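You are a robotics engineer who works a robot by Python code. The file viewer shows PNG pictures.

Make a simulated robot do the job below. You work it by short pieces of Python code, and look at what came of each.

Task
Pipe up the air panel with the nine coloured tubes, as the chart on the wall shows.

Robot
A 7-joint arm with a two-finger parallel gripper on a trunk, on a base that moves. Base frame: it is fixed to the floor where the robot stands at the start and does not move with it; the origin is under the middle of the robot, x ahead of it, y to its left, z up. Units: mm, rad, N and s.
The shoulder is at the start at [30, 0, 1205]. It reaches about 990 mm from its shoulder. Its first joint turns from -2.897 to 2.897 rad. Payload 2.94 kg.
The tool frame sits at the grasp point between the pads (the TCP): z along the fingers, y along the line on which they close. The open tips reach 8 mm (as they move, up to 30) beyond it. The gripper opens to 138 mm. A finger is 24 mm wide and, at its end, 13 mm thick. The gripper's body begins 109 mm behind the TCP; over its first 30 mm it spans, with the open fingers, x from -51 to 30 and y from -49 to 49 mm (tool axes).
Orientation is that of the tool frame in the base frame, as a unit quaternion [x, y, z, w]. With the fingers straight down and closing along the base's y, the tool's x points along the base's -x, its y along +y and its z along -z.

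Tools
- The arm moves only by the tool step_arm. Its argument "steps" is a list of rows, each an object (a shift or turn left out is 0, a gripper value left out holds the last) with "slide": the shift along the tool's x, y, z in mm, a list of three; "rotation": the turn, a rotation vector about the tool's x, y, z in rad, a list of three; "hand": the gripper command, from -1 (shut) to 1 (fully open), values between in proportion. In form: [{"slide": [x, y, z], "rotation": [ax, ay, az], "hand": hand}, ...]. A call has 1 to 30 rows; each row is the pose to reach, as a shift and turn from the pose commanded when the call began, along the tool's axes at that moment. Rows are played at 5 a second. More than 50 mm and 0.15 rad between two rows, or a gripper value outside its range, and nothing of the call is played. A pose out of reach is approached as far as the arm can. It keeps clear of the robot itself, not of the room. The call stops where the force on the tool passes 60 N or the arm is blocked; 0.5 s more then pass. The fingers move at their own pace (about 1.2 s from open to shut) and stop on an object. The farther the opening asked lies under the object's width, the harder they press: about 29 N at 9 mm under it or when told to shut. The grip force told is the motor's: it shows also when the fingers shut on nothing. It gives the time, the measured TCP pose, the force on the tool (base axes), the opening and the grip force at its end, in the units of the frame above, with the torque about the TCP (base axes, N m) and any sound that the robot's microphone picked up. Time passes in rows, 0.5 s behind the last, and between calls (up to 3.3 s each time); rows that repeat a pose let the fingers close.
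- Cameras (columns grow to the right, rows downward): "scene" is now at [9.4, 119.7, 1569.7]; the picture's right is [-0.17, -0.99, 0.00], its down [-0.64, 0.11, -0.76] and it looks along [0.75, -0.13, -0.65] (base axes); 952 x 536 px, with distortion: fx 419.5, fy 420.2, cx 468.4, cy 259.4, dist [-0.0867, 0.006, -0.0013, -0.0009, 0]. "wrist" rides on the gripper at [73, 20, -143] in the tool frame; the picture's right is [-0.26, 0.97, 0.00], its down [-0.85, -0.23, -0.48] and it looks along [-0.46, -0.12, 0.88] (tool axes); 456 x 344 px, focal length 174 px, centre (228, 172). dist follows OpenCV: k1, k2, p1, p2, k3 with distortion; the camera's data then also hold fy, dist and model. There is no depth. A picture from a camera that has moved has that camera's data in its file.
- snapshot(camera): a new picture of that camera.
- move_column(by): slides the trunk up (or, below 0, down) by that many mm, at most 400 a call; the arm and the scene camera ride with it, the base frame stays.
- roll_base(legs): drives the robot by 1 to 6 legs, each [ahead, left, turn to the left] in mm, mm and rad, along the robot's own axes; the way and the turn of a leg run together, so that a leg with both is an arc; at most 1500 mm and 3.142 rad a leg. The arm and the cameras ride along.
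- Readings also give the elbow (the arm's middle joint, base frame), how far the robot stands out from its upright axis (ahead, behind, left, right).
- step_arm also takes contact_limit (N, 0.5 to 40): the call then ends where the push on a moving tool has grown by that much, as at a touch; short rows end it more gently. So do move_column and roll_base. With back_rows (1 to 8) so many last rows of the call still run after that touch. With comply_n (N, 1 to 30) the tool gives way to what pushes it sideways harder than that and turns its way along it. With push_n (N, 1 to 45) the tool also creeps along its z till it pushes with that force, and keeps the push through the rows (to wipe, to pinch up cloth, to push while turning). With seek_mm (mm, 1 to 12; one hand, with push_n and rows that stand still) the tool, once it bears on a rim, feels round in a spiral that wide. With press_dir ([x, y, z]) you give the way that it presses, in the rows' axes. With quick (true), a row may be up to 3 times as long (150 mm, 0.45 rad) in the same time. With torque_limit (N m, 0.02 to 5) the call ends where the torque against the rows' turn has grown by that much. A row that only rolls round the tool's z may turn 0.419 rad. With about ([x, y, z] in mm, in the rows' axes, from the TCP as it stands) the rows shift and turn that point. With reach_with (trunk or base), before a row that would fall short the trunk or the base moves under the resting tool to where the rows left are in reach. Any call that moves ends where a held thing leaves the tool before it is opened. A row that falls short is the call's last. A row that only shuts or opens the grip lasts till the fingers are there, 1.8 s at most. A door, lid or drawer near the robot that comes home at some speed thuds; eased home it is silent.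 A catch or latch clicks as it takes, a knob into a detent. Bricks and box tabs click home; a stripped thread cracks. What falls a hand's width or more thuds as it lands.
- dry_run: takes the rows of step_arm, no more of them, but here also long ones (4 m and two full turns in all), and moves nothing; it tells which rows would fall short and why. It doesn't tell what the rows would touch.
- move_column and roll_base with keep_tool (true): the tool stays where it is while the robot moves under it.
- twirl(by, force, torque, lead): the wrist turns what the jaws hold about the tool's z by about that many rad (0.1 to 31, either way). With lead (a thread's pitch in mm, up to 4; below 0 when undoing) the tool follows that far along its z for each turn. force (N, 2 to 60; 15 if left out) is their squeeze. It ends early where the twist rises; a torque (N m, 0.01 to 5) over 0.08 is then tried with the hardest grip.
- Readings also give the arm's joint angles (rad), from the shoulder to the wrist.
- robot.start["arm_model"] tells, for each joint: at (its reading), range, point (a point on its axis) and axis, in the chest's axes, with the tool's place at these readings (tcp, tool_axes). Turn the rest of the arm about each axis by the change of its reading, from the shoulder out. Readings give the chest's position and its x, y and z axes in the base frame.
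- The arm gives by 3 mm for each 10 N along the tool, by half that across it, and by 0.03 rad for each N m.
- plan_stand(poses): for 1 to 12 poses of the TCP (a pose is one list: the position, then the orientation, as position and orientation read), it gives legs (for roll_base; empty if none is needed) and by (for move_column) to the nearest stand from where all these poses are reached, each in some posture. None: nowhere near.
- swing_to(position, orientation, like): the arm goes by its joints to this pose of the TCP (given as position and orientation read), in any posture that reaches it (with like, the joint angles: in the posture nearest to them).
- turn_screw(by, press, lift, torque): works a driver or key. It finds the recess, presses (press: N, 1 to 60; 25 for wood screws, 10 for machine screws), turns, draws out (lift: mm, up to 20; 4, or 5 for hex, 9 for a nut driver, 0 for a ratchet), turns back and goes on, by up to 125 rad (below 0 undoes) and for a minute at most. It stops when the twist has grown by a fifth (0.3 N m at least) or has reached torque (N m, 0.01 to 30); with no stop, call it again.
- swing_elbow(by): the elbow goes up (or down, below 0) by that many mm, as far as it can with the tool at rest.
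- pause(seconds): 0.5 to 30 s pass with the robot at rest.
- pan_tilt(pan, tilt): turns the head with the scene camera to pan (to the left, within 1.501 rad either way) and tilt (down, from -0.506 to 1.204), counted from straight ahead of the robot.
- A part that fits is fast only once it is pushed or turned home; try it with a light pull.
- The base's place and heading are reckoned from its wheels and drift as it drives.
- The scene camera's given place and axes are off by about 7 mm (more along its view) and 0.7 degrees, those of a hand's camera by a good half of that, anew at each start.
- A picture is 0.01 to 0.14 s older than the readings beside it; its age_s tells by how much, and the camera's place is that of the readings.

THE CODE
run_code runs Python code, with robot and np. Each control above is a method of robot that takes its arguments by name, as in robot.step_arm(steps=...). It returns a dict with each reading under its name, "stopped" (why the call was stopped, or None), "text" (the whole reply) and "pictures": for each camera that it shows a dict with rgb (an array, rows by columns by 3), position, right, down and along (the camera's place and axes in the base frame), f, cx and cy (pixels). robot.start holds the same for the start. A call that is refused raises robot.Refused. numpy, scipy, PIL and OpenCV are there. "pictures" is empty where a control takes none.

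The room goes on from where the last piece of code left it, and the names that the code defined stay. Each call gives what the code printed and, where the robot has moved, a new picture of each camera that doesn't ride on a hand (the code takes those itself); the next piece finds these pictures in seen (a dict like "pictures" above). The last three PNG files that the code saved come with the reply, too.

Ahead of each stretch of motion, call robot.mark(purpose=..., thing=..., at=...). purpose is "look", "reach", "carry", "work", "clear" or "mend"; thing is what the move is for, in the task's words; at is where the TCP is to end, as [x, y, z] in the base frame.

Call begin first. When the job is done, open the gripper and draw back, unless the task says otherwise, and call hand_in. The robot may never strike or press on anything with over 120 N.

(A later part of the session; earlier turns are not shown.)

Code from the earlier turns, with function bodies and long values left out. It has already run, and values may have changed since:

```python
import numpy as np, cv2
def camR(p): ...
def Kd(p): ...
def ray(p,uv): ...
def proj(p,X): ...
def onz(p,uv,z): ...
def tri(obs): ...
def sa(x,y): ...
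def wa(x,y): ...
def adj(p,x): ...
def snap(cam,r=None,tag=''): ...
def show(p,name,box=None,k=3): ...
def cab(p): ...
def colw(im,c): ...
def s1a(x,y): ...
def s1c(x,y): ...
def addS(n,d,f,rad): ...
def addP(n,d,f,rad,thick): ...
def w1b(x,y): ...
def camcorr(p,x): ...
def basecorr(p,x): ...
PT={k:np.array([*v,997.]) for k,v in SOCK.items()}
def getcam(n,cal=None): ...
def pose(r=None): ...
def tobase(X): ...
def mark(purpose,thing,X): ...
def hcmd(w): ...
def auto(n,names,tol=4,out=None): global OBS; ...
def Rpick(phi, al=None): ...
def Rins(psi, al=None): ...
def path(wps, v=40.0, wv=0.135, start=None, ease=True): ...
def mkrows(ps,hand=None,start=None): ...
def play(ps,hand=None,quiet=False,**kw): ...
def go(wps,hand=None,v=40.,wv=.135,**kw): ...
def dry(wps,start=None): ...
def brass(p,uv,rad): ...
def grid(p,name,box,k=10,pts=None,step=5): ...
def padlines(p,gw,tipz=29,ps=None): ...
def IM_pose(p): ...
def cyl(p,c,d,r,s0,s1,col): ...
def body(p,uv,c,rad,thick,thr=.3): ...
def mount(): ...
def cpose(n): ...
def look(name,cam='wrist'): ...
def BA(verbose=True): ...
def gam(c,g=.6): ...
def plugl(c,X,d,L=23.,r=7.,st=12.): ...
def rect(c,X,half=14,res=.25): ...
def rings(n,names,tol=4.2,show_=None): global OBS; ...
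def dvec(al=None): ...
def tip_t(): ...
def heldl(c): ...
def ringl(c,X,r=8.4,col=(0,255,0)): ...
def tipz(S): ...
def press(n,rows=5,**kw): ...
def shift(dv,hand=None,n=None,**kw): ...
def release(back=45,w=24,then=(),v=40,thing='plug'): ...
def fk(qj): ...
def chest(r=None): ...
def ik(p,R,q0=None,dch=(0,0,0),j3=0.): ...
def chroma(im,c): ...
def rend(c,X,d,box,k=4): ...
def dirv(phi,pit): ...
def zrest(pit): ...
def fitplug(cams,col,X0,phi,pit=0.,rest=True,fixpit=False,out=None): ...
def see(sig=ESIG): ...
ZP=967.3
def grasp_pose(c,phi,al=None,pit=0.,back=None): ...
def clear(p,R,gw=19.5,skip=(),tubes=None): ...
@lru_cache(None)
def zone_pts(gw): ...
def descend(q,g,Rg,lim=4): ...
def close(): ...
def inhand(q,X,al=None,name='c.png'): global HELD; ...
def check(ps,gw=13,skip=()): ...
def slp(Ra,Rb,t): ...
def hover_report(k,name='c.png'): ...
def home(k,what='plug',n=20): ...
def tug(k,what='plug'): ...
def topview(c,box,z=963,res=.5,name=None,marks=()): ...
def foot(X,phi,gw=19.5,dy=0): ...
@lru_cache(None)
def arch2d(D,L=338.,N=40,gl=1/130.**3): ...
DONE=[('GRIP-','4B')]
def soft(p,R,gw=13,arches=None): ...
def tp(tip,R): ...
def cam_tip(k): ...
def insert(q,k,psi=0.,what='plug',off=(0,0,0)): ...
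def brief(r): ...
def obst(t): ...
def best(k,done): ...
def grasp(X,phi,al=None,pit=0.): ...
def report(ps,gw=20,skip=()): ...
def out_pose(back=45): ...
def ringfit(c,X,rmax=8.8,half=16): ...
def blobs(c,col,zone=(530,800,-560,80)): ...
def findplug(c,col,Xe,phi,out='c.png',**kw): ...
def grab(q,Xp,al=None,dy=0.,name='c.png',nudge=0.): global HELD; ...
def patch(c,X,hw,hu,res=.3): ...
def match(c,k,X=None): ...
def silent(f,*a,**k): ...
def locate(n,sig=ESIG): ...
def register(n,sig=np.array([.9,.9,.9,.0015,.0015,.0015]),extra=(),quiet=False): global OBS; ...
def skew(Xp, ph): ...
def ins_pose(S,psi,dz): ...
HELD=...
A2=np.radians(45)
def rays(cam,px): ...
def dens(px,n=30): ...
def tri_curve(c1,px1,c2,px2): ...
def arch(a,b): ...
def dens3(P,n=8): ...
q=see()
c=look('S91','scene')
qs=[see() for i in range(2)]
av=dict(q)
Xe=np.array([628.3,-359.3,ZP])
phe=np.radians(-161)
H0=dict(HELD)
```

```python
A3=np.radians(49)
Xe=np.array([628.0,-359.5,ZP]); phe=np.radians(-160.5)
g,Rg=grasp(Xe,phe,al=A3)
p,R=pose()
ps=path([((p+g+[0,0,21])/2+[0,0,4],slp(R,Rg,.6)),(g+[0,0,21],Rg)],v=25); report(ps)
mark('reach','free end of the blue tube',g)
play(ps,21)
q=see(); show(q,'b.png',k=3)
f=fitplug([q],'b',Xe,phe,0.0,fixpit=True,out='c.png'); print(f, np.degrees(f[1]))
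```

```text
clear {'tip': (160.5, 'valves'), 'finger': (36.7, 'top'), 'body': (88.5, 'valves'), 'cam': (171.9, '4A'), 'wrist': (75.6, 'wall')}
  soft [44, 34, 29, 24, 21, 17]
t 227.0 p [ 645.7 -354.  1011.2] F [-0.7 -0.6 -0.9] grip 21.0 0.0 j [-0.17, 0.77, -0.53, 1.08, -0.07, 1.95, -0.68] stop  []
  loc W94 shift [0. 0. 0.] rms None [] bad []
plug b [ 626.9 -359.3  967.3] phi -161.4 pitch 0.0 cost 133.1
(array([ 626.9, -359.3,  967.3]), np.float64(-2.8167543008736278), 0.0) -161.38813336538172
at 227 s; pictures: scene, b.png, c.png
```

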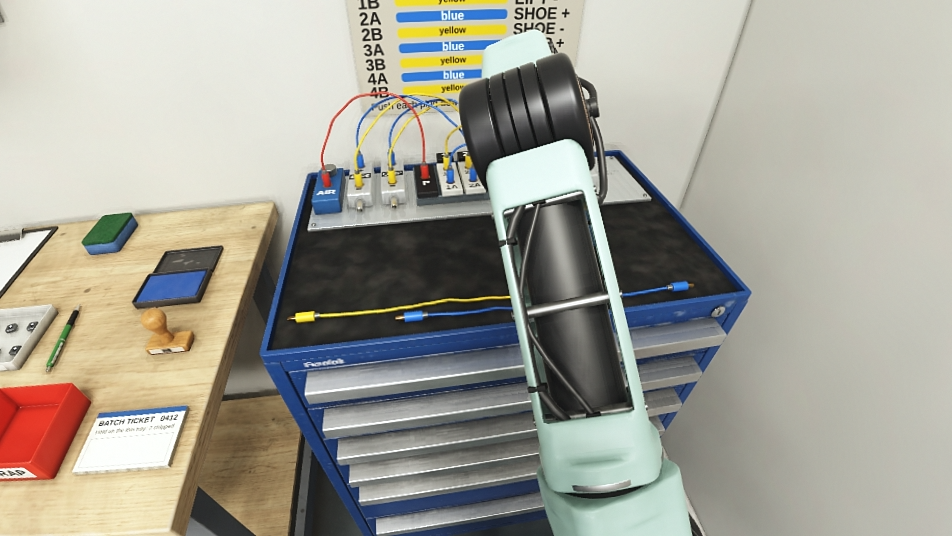

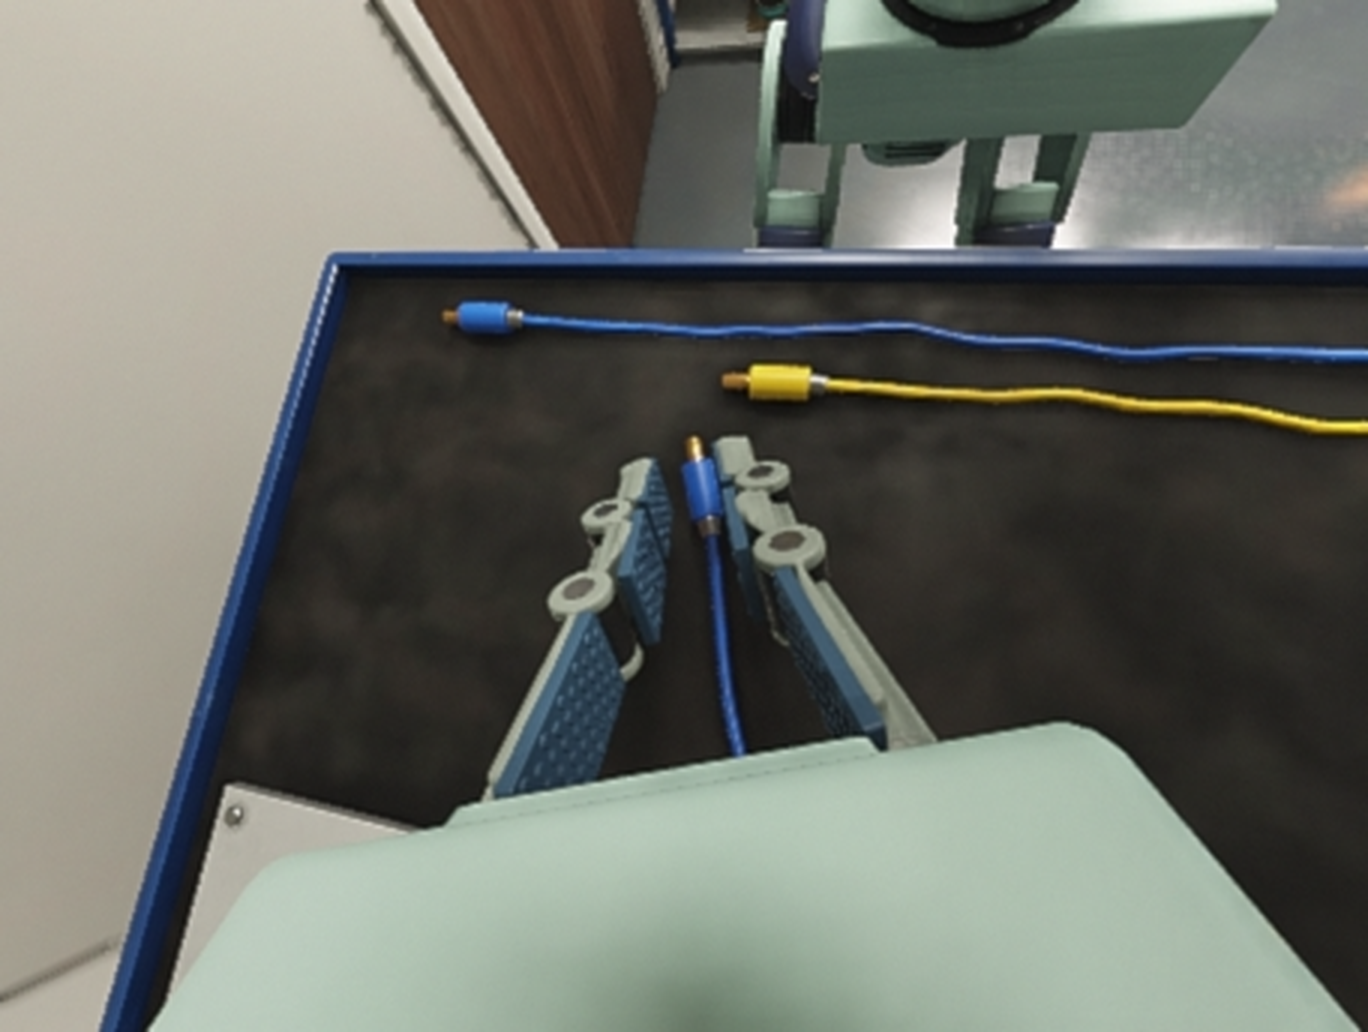

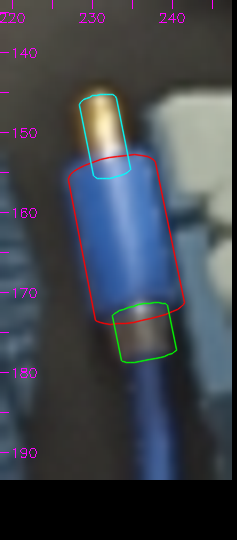

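```python
r=grab(q,f,al=A3,name='b.png')
print(HELD)
k='LIFT+'; psi=np.radians(40)
p0,R0=pose()
hp,Ri=ins_pose(PT[k],psi,8)
ps=path([(p0+[2,0,32],slp(R0,Ri,.06)),tp([715,-400,1050],slp(R0,Ri,.55)),tp([825,-432,1060],slp(R0,Ri,.95)),tp([893,-420,1045],Ri),tp([926,-384,1020],Ri),(hp,Ri)],v=35)
for a,b in ps: print(np.round(a), np.round(a+b@tip_t()), np.round(b[:,2],2))
report(ps)
print(robot.dry_run(steps=mkrows(ps[:30]))['text'])
```

```text
t 228.7 p [ 645.9 -353.   989.9] F [-0.2 -0.3  1.1] grip 21.0 0.0 j [-0.16, 0.78, -0.52, 1.12, -0.05, 1.91, -0.66] stop stopped in row 4: the force on the tool changed by as much as was aske []
  off [1.7 0.5 0.7]
t 229.6 p [ 645.9 -353.   989.8] F [-0.3  1.2  0.4] grip 12.8 28.9 j [-0.16, 0.78, -0.52, 1.12, -0.05, 1.91, -0.66] stop  ['mean force: [-0.01, -0.02, 0.25]']
  loc W95 shift [0. 0. 0.] rms None [] bad []
  in hand d,h,y 18.7 -22.6 0.5
  h used -23.8
GRIPPED
{'c': array([-0.9,  0. , 30.7]), 'd': array([0.8, 0. , 0.7])}
[ 647. -353. 1012.] [ 608. -366.  986.] [-0.6 -0.2 -0.8]
[ 652. -354. 1037.] [ 616. -366. 1005.] [-0.5 -0.1 -0.9]
[ 662. -360. 1056.] [ 631. -371. 1020.] [-0.4 -0.1 -0.9]
[ 677. -369. 1073.] [ 650. -377. 1032.] [-0.2 -0.  -1. ]
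[ 694. -379. 1085.] [ 673. -386. 1041.] [-0.1  0.  -1. ]
[ 711. -390. 1094.] [ 696. -394. 1048.] [-0.   0.1 -1. ]
[ 728. -400. 1098.] [ 719. -401. 1050.] [ 0.1  0.1 -1. ]
[ 744. -412. 1101.] [ 741. -410. 1052.] [ 0.2  0.2 -0.9]
[ 761. -426. 1103.] [ 763. -421. 1054.] [ 0.3  0.3 -0.9]
[ 779. -438. 1104.] [ 787. -429. 1056.] [ 0.4  0.4 -0.8]
[ 801. -445. 1105.] [ 815. -433. 1059.] [ 0.5  0.4 -0.7]
[ 832. -444. 1102.] [ 848. -430. 1057.] [ 0.6  0.5 -0.7]
[ 869. -437. 1090.] [ 887. -422. 1047.] [ 0.6  0.5 -0.7]
[ 895. -417. 1076.] [ 913. -401. 1033.] [ 0.6  0.5 -0.7]
[ 910. -397. 1059.] [ 928. -382. 1017.] [ 0.6  0.5 -0.7]
[ 914. -391. 1046.] [ 933. -375. 1003.] [ 0.6  0.5 -0.7]
  clear {'tip': (23.5, 'cylR'), 'finger': (22.6, 'LIFT-'), 'body': (72.9, 'wall'), 'cam': (84.1, 'cylR'), 'wrist': (84.7, 'wall')}
  soft [29, 58, 80, 93, 109, 119, 107, 94, 85, 75, 62, 44, 39, 29, 20, 17]
every row is in reach
at 230 s; pictures: scene, b.png
```

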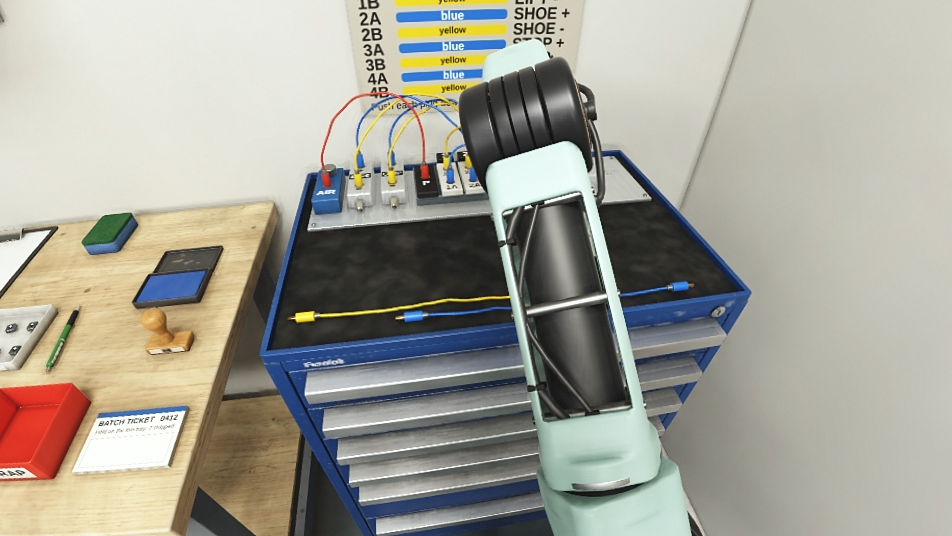

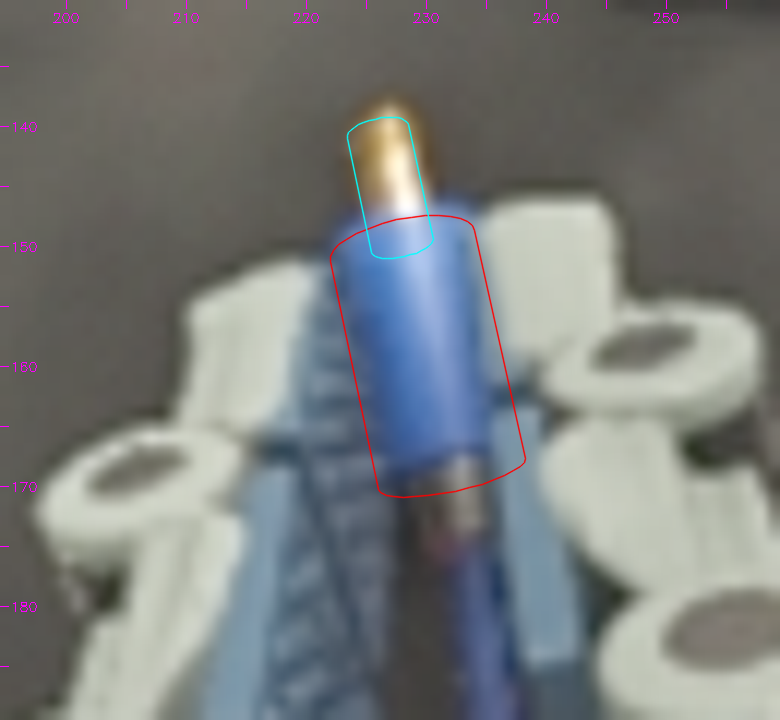

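```python
HELD['c']=HELD['c']+0.9*HELD['d']
hp,Ri=ins_pose(PT[k],psi,8)
ps=path([(p0+[2,0,32],slp(R0,Ri,.06)),tp([715,-400,1050],slp(R0,Ri,.55)),tp([825,-432,1060],slp(R0,Ri,.95)),tp([893,-420,1045],Ri),tp([926,-384,1020],Ri),(hp,Ri)],v=35)
mark('carry','blue tube to LIFT +',hp)
play(ps,0)
q=hover_report(k)
show(q,'b.png',k=3)
```

```text
t 233.3 p [ 912.5 -389.3 1048.4] F [ 0.7 -0.4  0.1] grip 12.8 29.3 j [0.39, 0.76, -0.2, 1.0, 1.01, 1.22, -1.5] stop  []
  loc W96 shift [ 0.8 -0.2  0.2] rms 0.12 ['3A', '3B', 'LIFT+', 'STOP-', 'STOP+', '1A_t', '2A_t', '3A_t', '4A_t', 'LIFT_t', 'STOP_t', 'LIFT_m', 'STOP_m', 'LIFT_p', 'STOP_p'] bad []
  tip-socket [ 0.5 -0.4  9.3] axis [   0.6   -0.  -100. ]
at 233 s; pictures: scene, c.png, b.png
```

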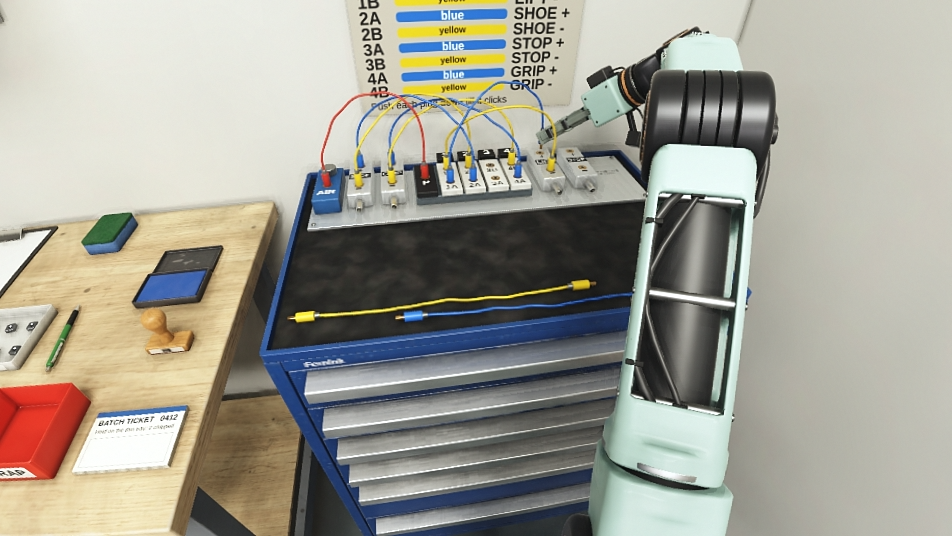

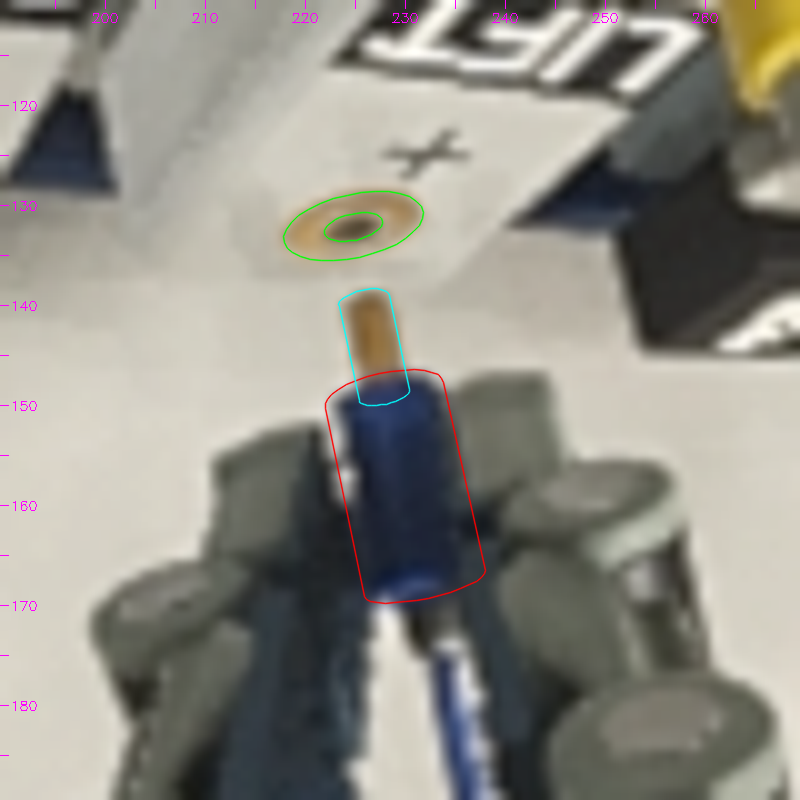

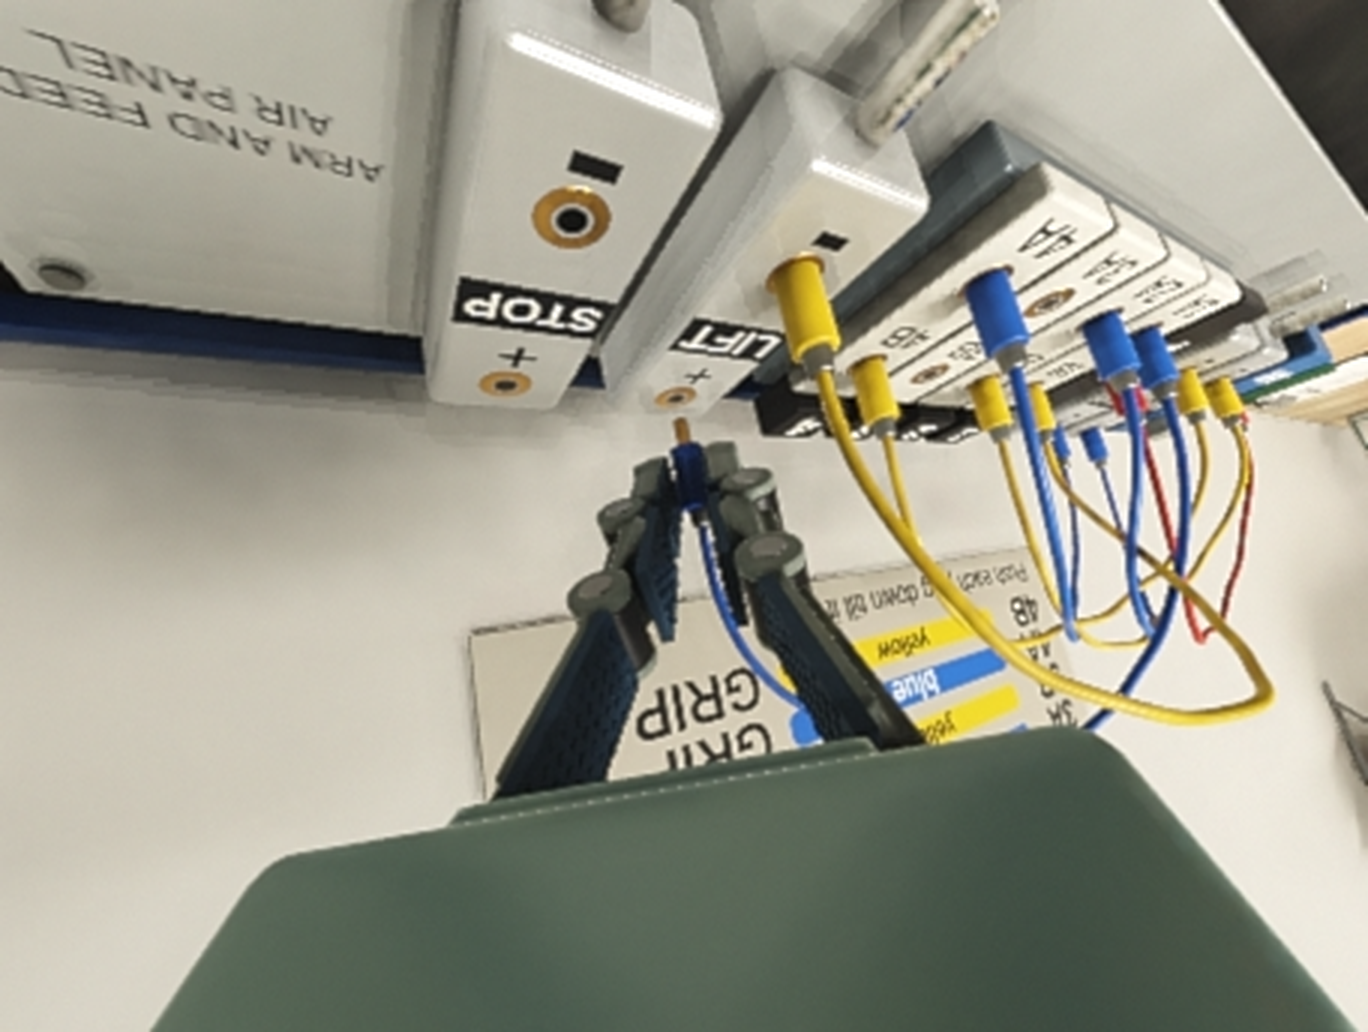

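```python
r=insert(q,k,psi,'blue plug')
q=see(); show(q,'b.png',box=(150,90,310,210),k=7)
```

```text
t 234.9 p [ 913.3 -389.  1033.7] F [ 1.  -0.5  5.8] grip 12.8 29.1 j [0.4, 0.77, -0.19, 1.02, 1.02, 1.2, -1.53] stop  []
  loc W97 shift [ 0.2 -0.9 -0.5] rms 0.18 ['3A', '3B', 'LIFT+', 'STOP-', 'STOP+', '1A_t', '2A_t', '3A_t', '4A_t', 'LIFT_t', 'STOP_t', 'LIFT_m', 'STOP_m', 'STOP_p'] bad []
  cam tip [ 0.1 -0.1 -6.1]  reading [-1.   2.1 -5.4]
t 236.7 p [ 912.7 -390.4 1027.7] F [ 1.9 -0.7 18.9] grip 12.8 28.9 j [0.41, 0.77, -0.18, 1.05, 1.04, 1.18, -1.57] stop  ['mean force: [0.97, 0.26, 13.77]', 'heard: snap']
  tip [ -1.    0.7 -11.1]
t 237.4 p [ 913.  -390.  1027.2] F [ 0.6 -0.  -5.3] grip 12.8 29.0 j [0.4, 0.78, -0.18, 1.01, 1.0, 1.2, -1.52] stop  []
  tip [ -1.8   0.6 -12.3] Fz -5.3
HOLDS
  loc W98 shift [-0.7  0.1 -0.5] rms 0.1 ['STOP-', 'STOP+', '1A_t', '2A_t', '3A_t', '4A_t', 'LIFT_t', 'STOP_t', 'LIFT_m', 'STOP_m', 'STOP_p'] bad []
at 237 s; pictures: scene, b.png
```

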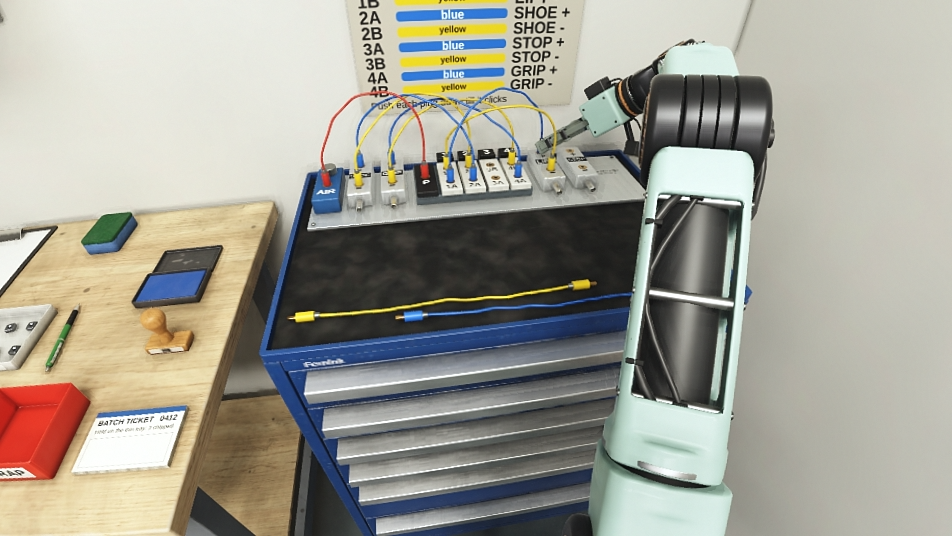

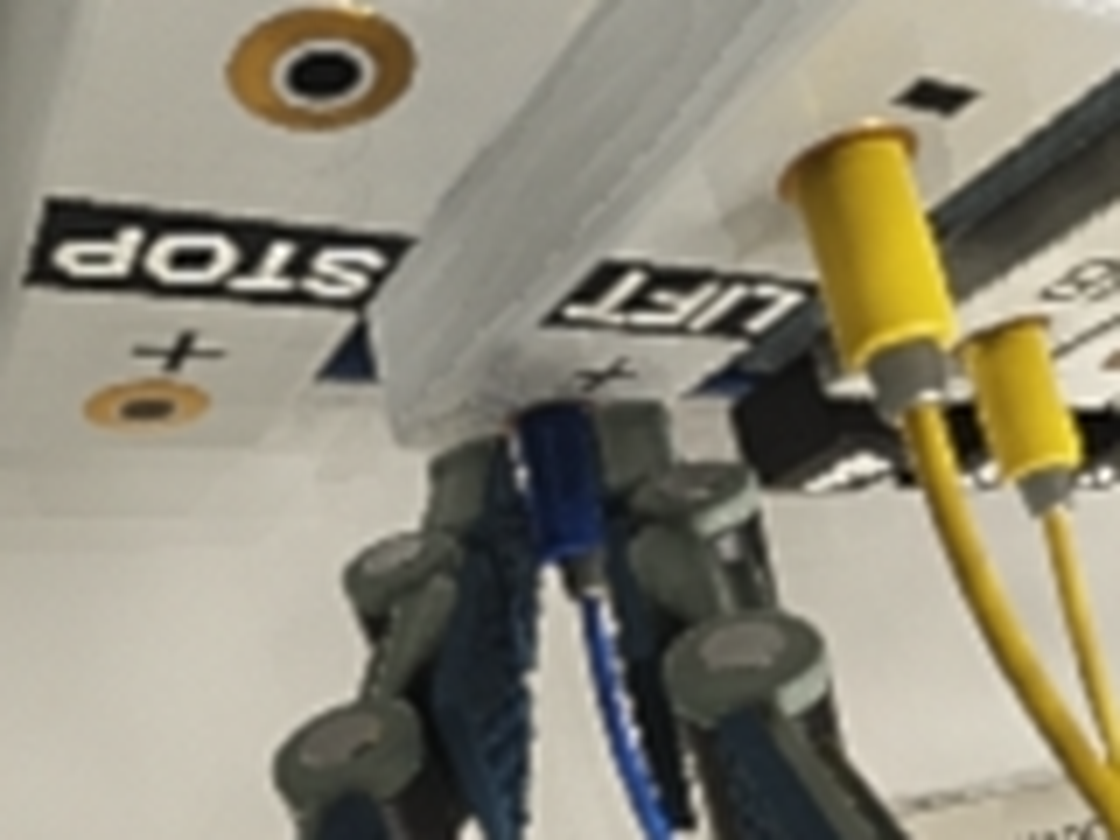

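```python
DONE.append(('1A','LIFT+'))
c=look('S98','scene')
w94=getcam('W94')
fa=fitplug([w94],'y',np.array([578,-333,ZP]),np.radians(-90),0.0,fixpit=True)
fb=fitplug([c],'y',np.array([578,-333,ZP]),np.radians(-90),0.0,fixpit=True)
for px in [(700,333),(760,332),(820,328),(880,325),(940,332),(1000,343)]:
    print(np.round(onz(w94,np.array([px])/3.,962.5),1))
Xn=np.array([578,-333,ZP]); ph=np.radians(-89.5)
g,Rg=grasp(Xn,ph,al=A2)
topview(c,(520,660,-420,-240),963,0.25,'a.png',foot(Xn,ph))
out,R=out_pose(55)
ps=path([(out,R),(np.array([800,-450,1100.]),slp(R,Rg,.15)),(np.array([660,-370,1085.]),slp(R,Rg,.75)),(g+[3,-2,42],Rg),(g+[3,0,21],Rg)],v=45)
for a,b in ps: print(np.round(a), np.round(b[:,2],2))
report(ps)
print(robot.dry_run(steps=mkrows(ps[:30]))['text'])
```

```text
plug y [ 576.1 -332.6  967.3] phi -89.2 pitch 0.0 cost 172.4
plug y [ 576.  -331.9  967.3] phi -90.5 pitch 0.0 cost 140.8
[ 552.6 -371.   962.5]
[ 551.2 -344.   962.5]
[ 548.5 -318.2  962.5]
[ 546.3 -293.5  962.5]
[ 548.8 -269.5  962.5]
[ 553.  -246.5  962.5]
[ 902. -401. 1045.] [ 0.6  0.5 -0.7]
[ 878. -419. 1070.] [ 0.6  0.5 -0.7]
[ 840. -438. 1089.] [ 0.5  0.4 -0.7]
[ 804. -450. 1100.] [ 0.5  0.4 -0.8]
[ 782. -449. 1100.] [ 0.4  0.3 -0.9]
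[ 763. -445. 1099.] [ 0.3  0.2 -0.9]
[ 746. -438. 1098.] [ 0.3  0.2 -0.9]
[ 732. -429. 1097.] [ 0.2  0.1 -1. ]
[ 719. -418. 1096.] [ 0.2 -0.  -1. ]
[ 706. -407. 1093.] [ 0.2 -0.1 -1. ]
[ 692. -394. 1091.] [ 0.1 -0.2 -1. ]
[ 677. -382. 1088.] [ 0.1 -0.3 -0.9]
[ 660. -370. 1085.] [ 0.1 -0.4 -0.9]
[ 636. -355. 1078.] [ 0.  -0.5 -0.9]
[ 608. -337. 1065.] [ 0.  -0.6 -0.8]
[ 586. -322. 1046.] [ 0.  -0.7 -0.8]
[ 581. -315. 1027.] [ 0.  -0.7 -0.7]
[ 581. -314. 1010.] [ 0.  -0.7 -0.7]
  clear {'tip': (13.1, 'LIFT+'), 'finger': (14.2, 'LIFT-'), 'body': (83.9, 'wall'), 'cam': (91.5, 'top'), 'wrist': (118.9, 'wall')}
  soft [12, 21, 35, 66, 83, 93, 99, 106, 112, 115, 121, 120, 122, 137, 161, 185, 189, 190]
every row is in reach
at 237 s; pictures: scene, a.png
```

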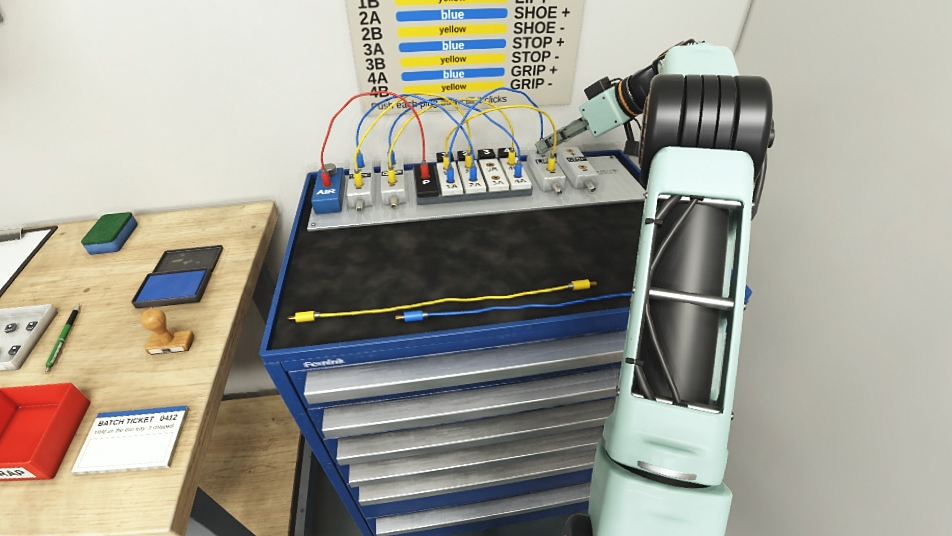

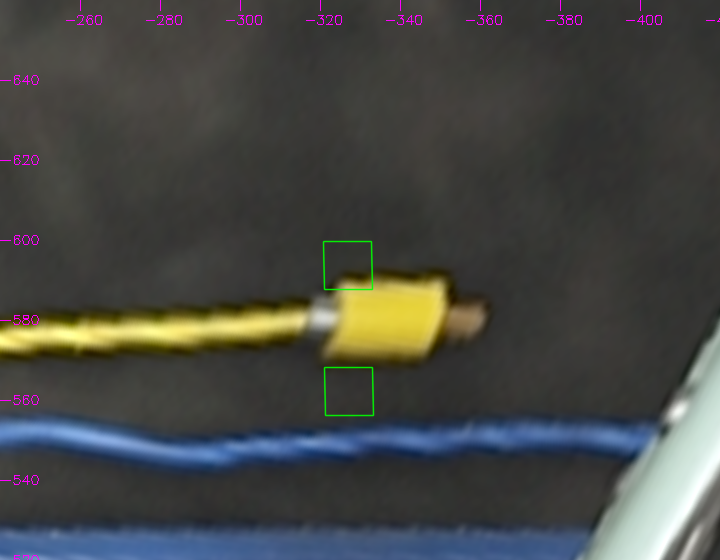

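```python
Xn=np.array([576.5,-332.5,ZP]); ph=np.radians(-89.5)
g,Rg=grasp(Xn,ph,al=A2)
ps=path([(out,R),(np.array([800,-450,1100.]),slp(R,Rg,.15)),(np.array([660,-370,1085.]),slp(R,Rg,.75)),(g+[3,-2,42],Rg),(g+[1,0,21],Rg)],v=45)
release(thing='blue plug in LIFT +',w=21)
mark('reach','yellow tube',g)
play(ps,19.5)
q=see(); show(q,'b.png',k=3)
f=fitplug([q],'y',Xn,ph,0.0,fixpit=True,out='c.png'); print(f, np.degrees(f[1]))
```

```text
t 242.8 p [ 577.  -313.7 1010.6] F [-0.2 -0.   0.6] grip 20.0 0.0 j [-0.42, 0.11, -0.14, 2.04, -0.76, 1.32, -0.97] stop  []
  loc W99 shift [-0.6 -0.8 -0.4] rms 0.13 ['3A', 'STOP-', '2A_t', '3A_t', '4A_t'] bad []
plug y [ 578.3 -333.3  967.3] phi -89.1 pitch 0.0 cost 164.5
(array([ 578.3, -333.3,  967.3]), np.float64(-1.5553744399029141), 0.0) -89.11639096896128
at 243 s; pictures: scene, b.png, c.png
```

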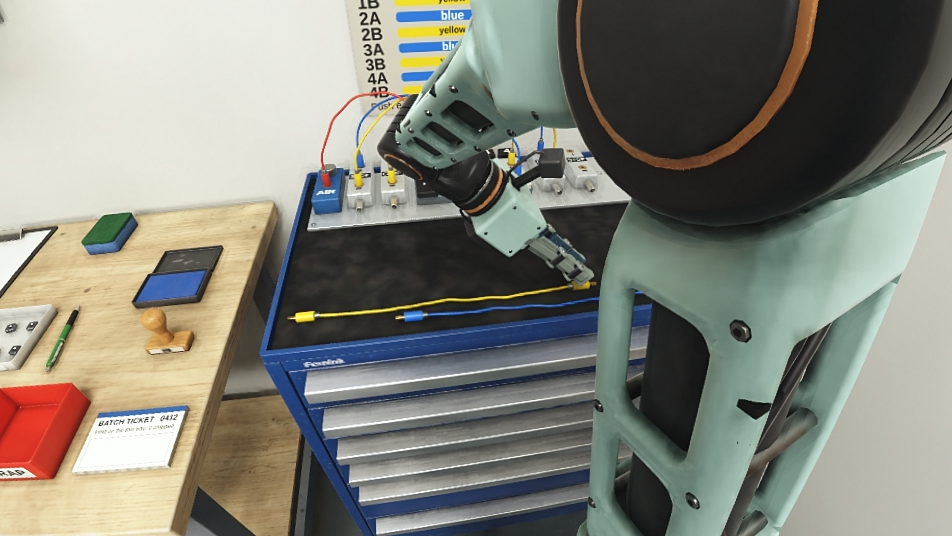

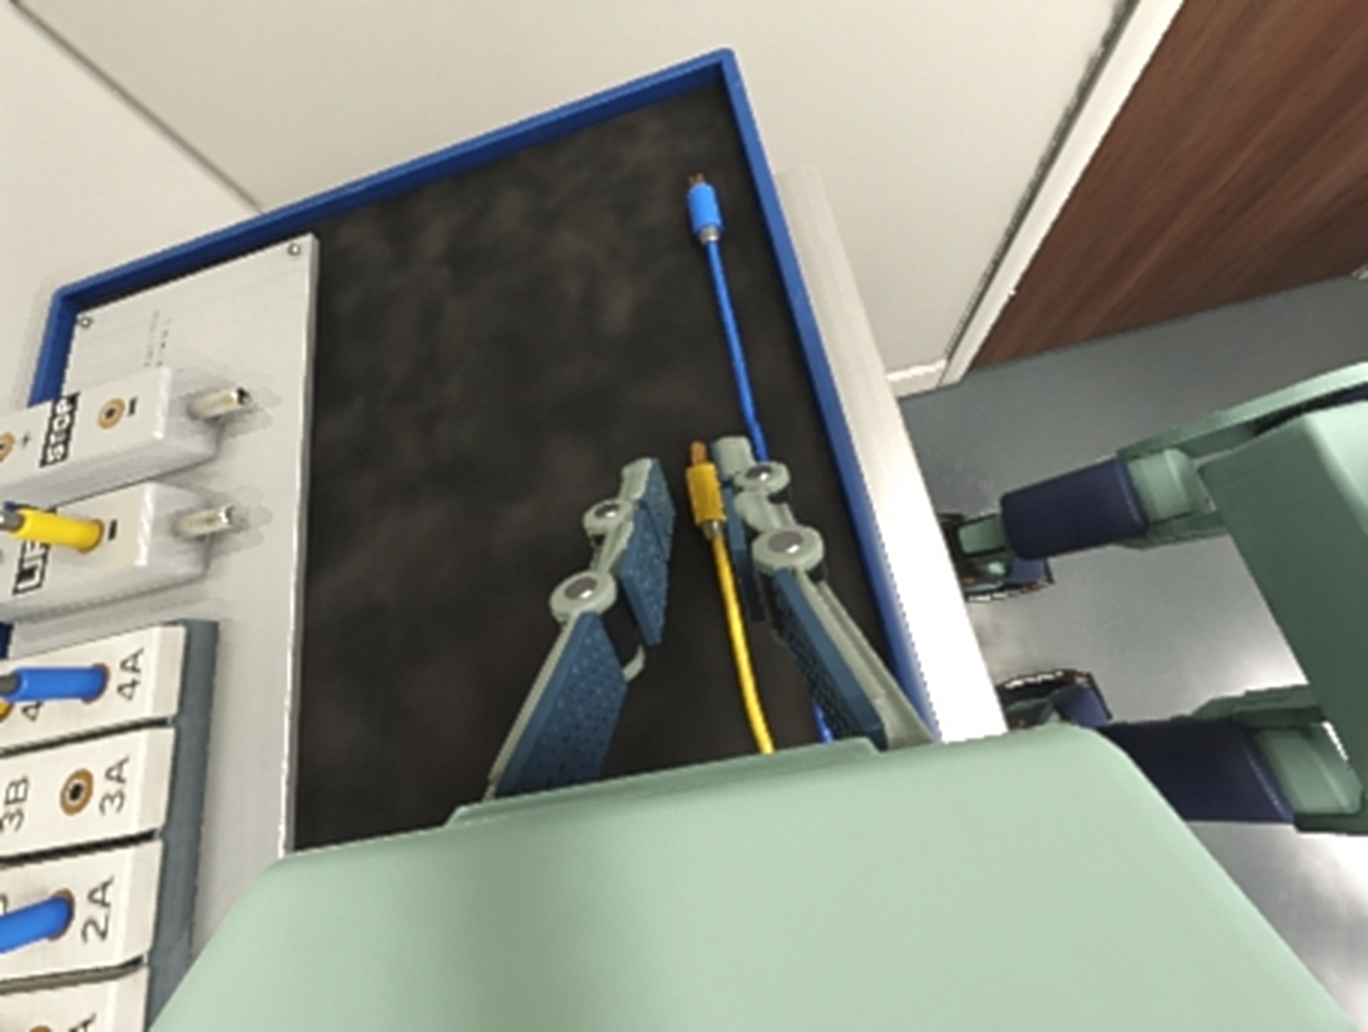

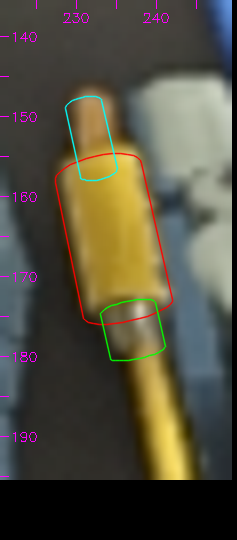

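```python
f=(np.array([577.9,-333.8,ZP]),np.radians(-90.3),0.0)
r=grab(q,f,al=A2,dy=0.8,name='b.png')
print(HELD)
k='STOP-'; psi=np.radians(0)
p0,R0=pose()
hp,Ri=ins_pose(PT[k],psi,8)
ps=path([(p0+[4,-2,32],slp(R0,Ri,.05)),tp([690,-400,1035],slp(R0,Ri,.55)),tp([815,-437,1022],Ri),(hp,Ri)],v=35)
for a,b in ps: print(np.round(a), np.round(a+b@tip_t()), np.round(b[:,2],2))
report(ps)
print(robot.dry_run(steps=mkrows(ps[:30]))['text'])
```

```text
t 244.1 p [ 577.5 -314.3  989.6] F [-0.7  0.2 -0.6] grip 20.0 0.0 j [-0.41, 0.15, -0.14, 2.06, -0.76, 1.29, -0.94] stop  []
  off [-1.3  0.4  1.2]
t 245.1 p [ 577.6 -314.2  989.5] F [-0.   0.2 -0.3] grip 12.7 28.5 j [-0.41, 0.15, -0.14, 2.06, -0.76, 1.29, -0.94] stop  ['mean force: [-0.19, -0.1, 0.12]']
  loc W100 shift [-0.1 -0.4  0.3] rms 0.16 ['STOP-', '4A_t'] bad []
  in hand d,h,y 18.7 -22.0 0.8
  h used -23.1
GRIPPED
{'c': array([-2.6,  0. , 30. ]), 'd': array([0.7, 0. , 0.7])}
[ 580. -315. 1012.] [ 579. -357.  987.] [-0.  -0.7 -0.7]
[ 586. -319. 1031.] [ 584. -358. 1003.] [ 0.  -0.6 -0.8]
[ 596. -325. 1044.] [ 593. -362. 1013.] [ 0.  -0.6 -0.8]
[ 609. -333. 1055.] [ 606. -367. 1021.] [ 0.1 -0.5 -0.9]
[ 624. -342. 1064.] [ 621. -374. 1027.] [ 0.1 -0.4 -0.9]
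[ 640. -353. 1071.] [ 638. -381. 1031.] [ 0.1 -0.4 -0.9]
[ 657. -363. 1076.] [ 656. -388. 1034.] [ 0.2 -0.3 -0.9]
[ 673. -373. 1079.] [ 673. -395. 1035.] [ 0.2 -0.2 -0.9]
[ 688. -382. 1080.] [ 691. -400. 1035.] [ 0.3 -0.2 -0.9]
[ 702. -391. 1080.] [ 707. -406. 1034.] [ 0.3 -0.1 -0.9]
[ 715. -401. 1079.] [ 722. -412. 1032.] [ 0.4 -0.1 -0.9]
[ 728. -410. 1077.] [ 738. -419. 1030.] [ 0.5 -0.1 -0.9]
[ 742. -419. 1075.] [ 755. -425. 1028.] [ 0.5 -0.  -0.8]
[ 757. -427. 1072.] [ 774. -431. 1026.] [ 0.6 -0.  -0.8]
[ 775. -434. 1068.] [ 796. -435. 1024.] [ 0.7 -0.  -0.8]
[ 797. -438. 1063.] [ 820. -438. 1021.] [ 0.7  0.  -0.7]
[ 824. -440. 1053.] [ 847. -440. 1010.] [ 0.7  0.  -0.7]
[ 838. -440. 1046.] [ 861. -440. 1003.] [ 0.7  0.  -0.7]
  clear {'tip': (22.6, 'cylR'), 'finger': (36.5, 'top'), 'body': (92.8, 'top'), 'cam': (103.0, 'top'), 'wrist': (142.8, 'top')}
  soft [191, 182, 168, 156, 148, 143, 142, 140, 132, 125, 117, 110, 96, 81, 66, 52, 41, 36]
every row is in reach
at 245 s; pictures: scene, b.png
```

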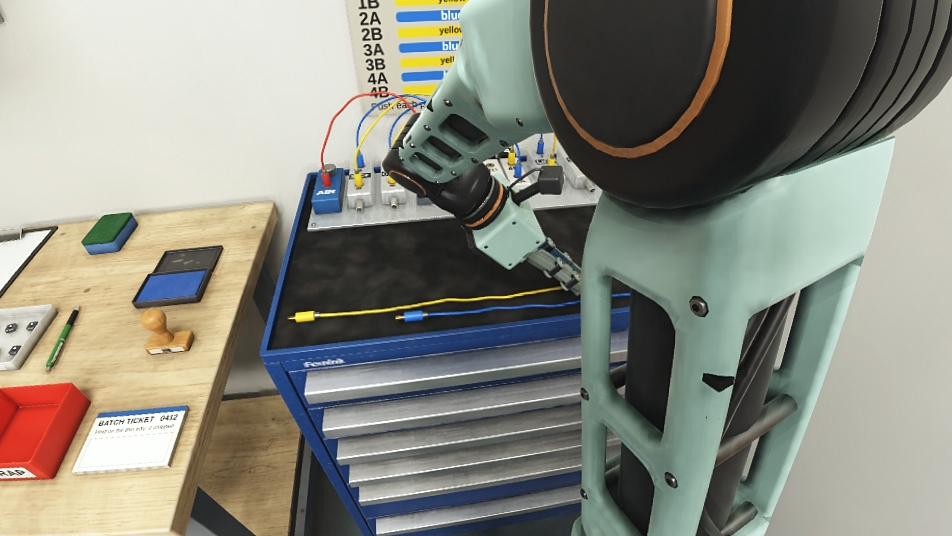

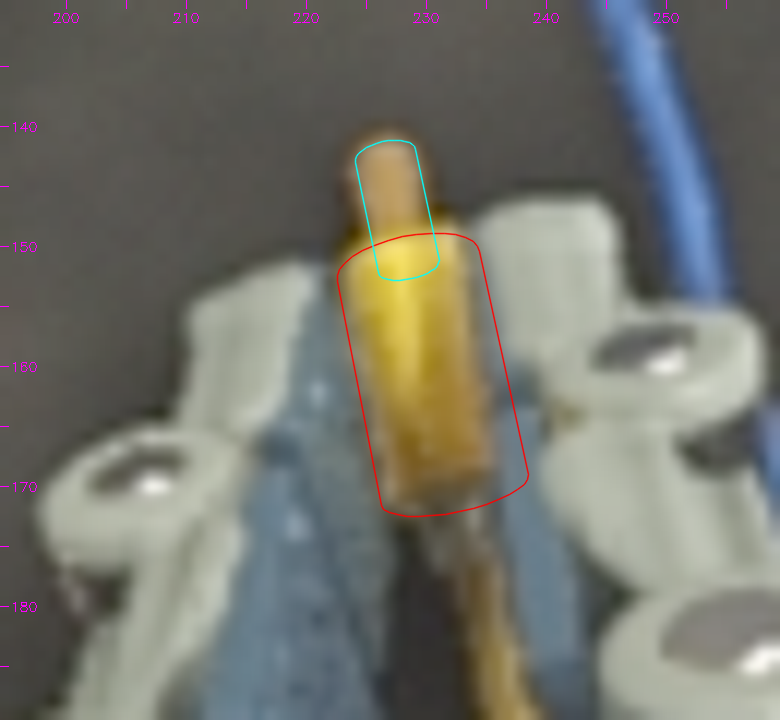

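```python
HELD['c']=HELD['c']+0.8*HELD['d']
hp,Ri=ins_pose(PT[k],psi,8)
ps=path([(p0+[4,-2,32],slp(R0,Ri,.05)),tp([690,-400,1035],slp(R0,Ri,.55)),tp([815,-437,1022],Ri),(hp,Ri)],v=35)
mark('carry','yellow tube to STOP -',hp)
play(ps,0)
q=hover_report(k)
show(q,'b.png',k=3)
```

```text
t 247.0 p [ 638.1 -349.1 1070.4] F [ 0.1 -0.4  0.5] grip 0.0 23.2 j [-0.22, 0.06, -0.28, 1.76, -0.39, 1.22, -0.96] stop stopped in row 8: the held thing left the tool; the commanded pose is  []
  loc W101 shift [-0.2  0.  -0.2] rms 0.04 ['STOP-'] bad []
  tip-socket [-225.3   59.8   34.8] axis [-30.4 -83.5 -45.8]
at 247 s; pictures: scene, c.png, b.png
```

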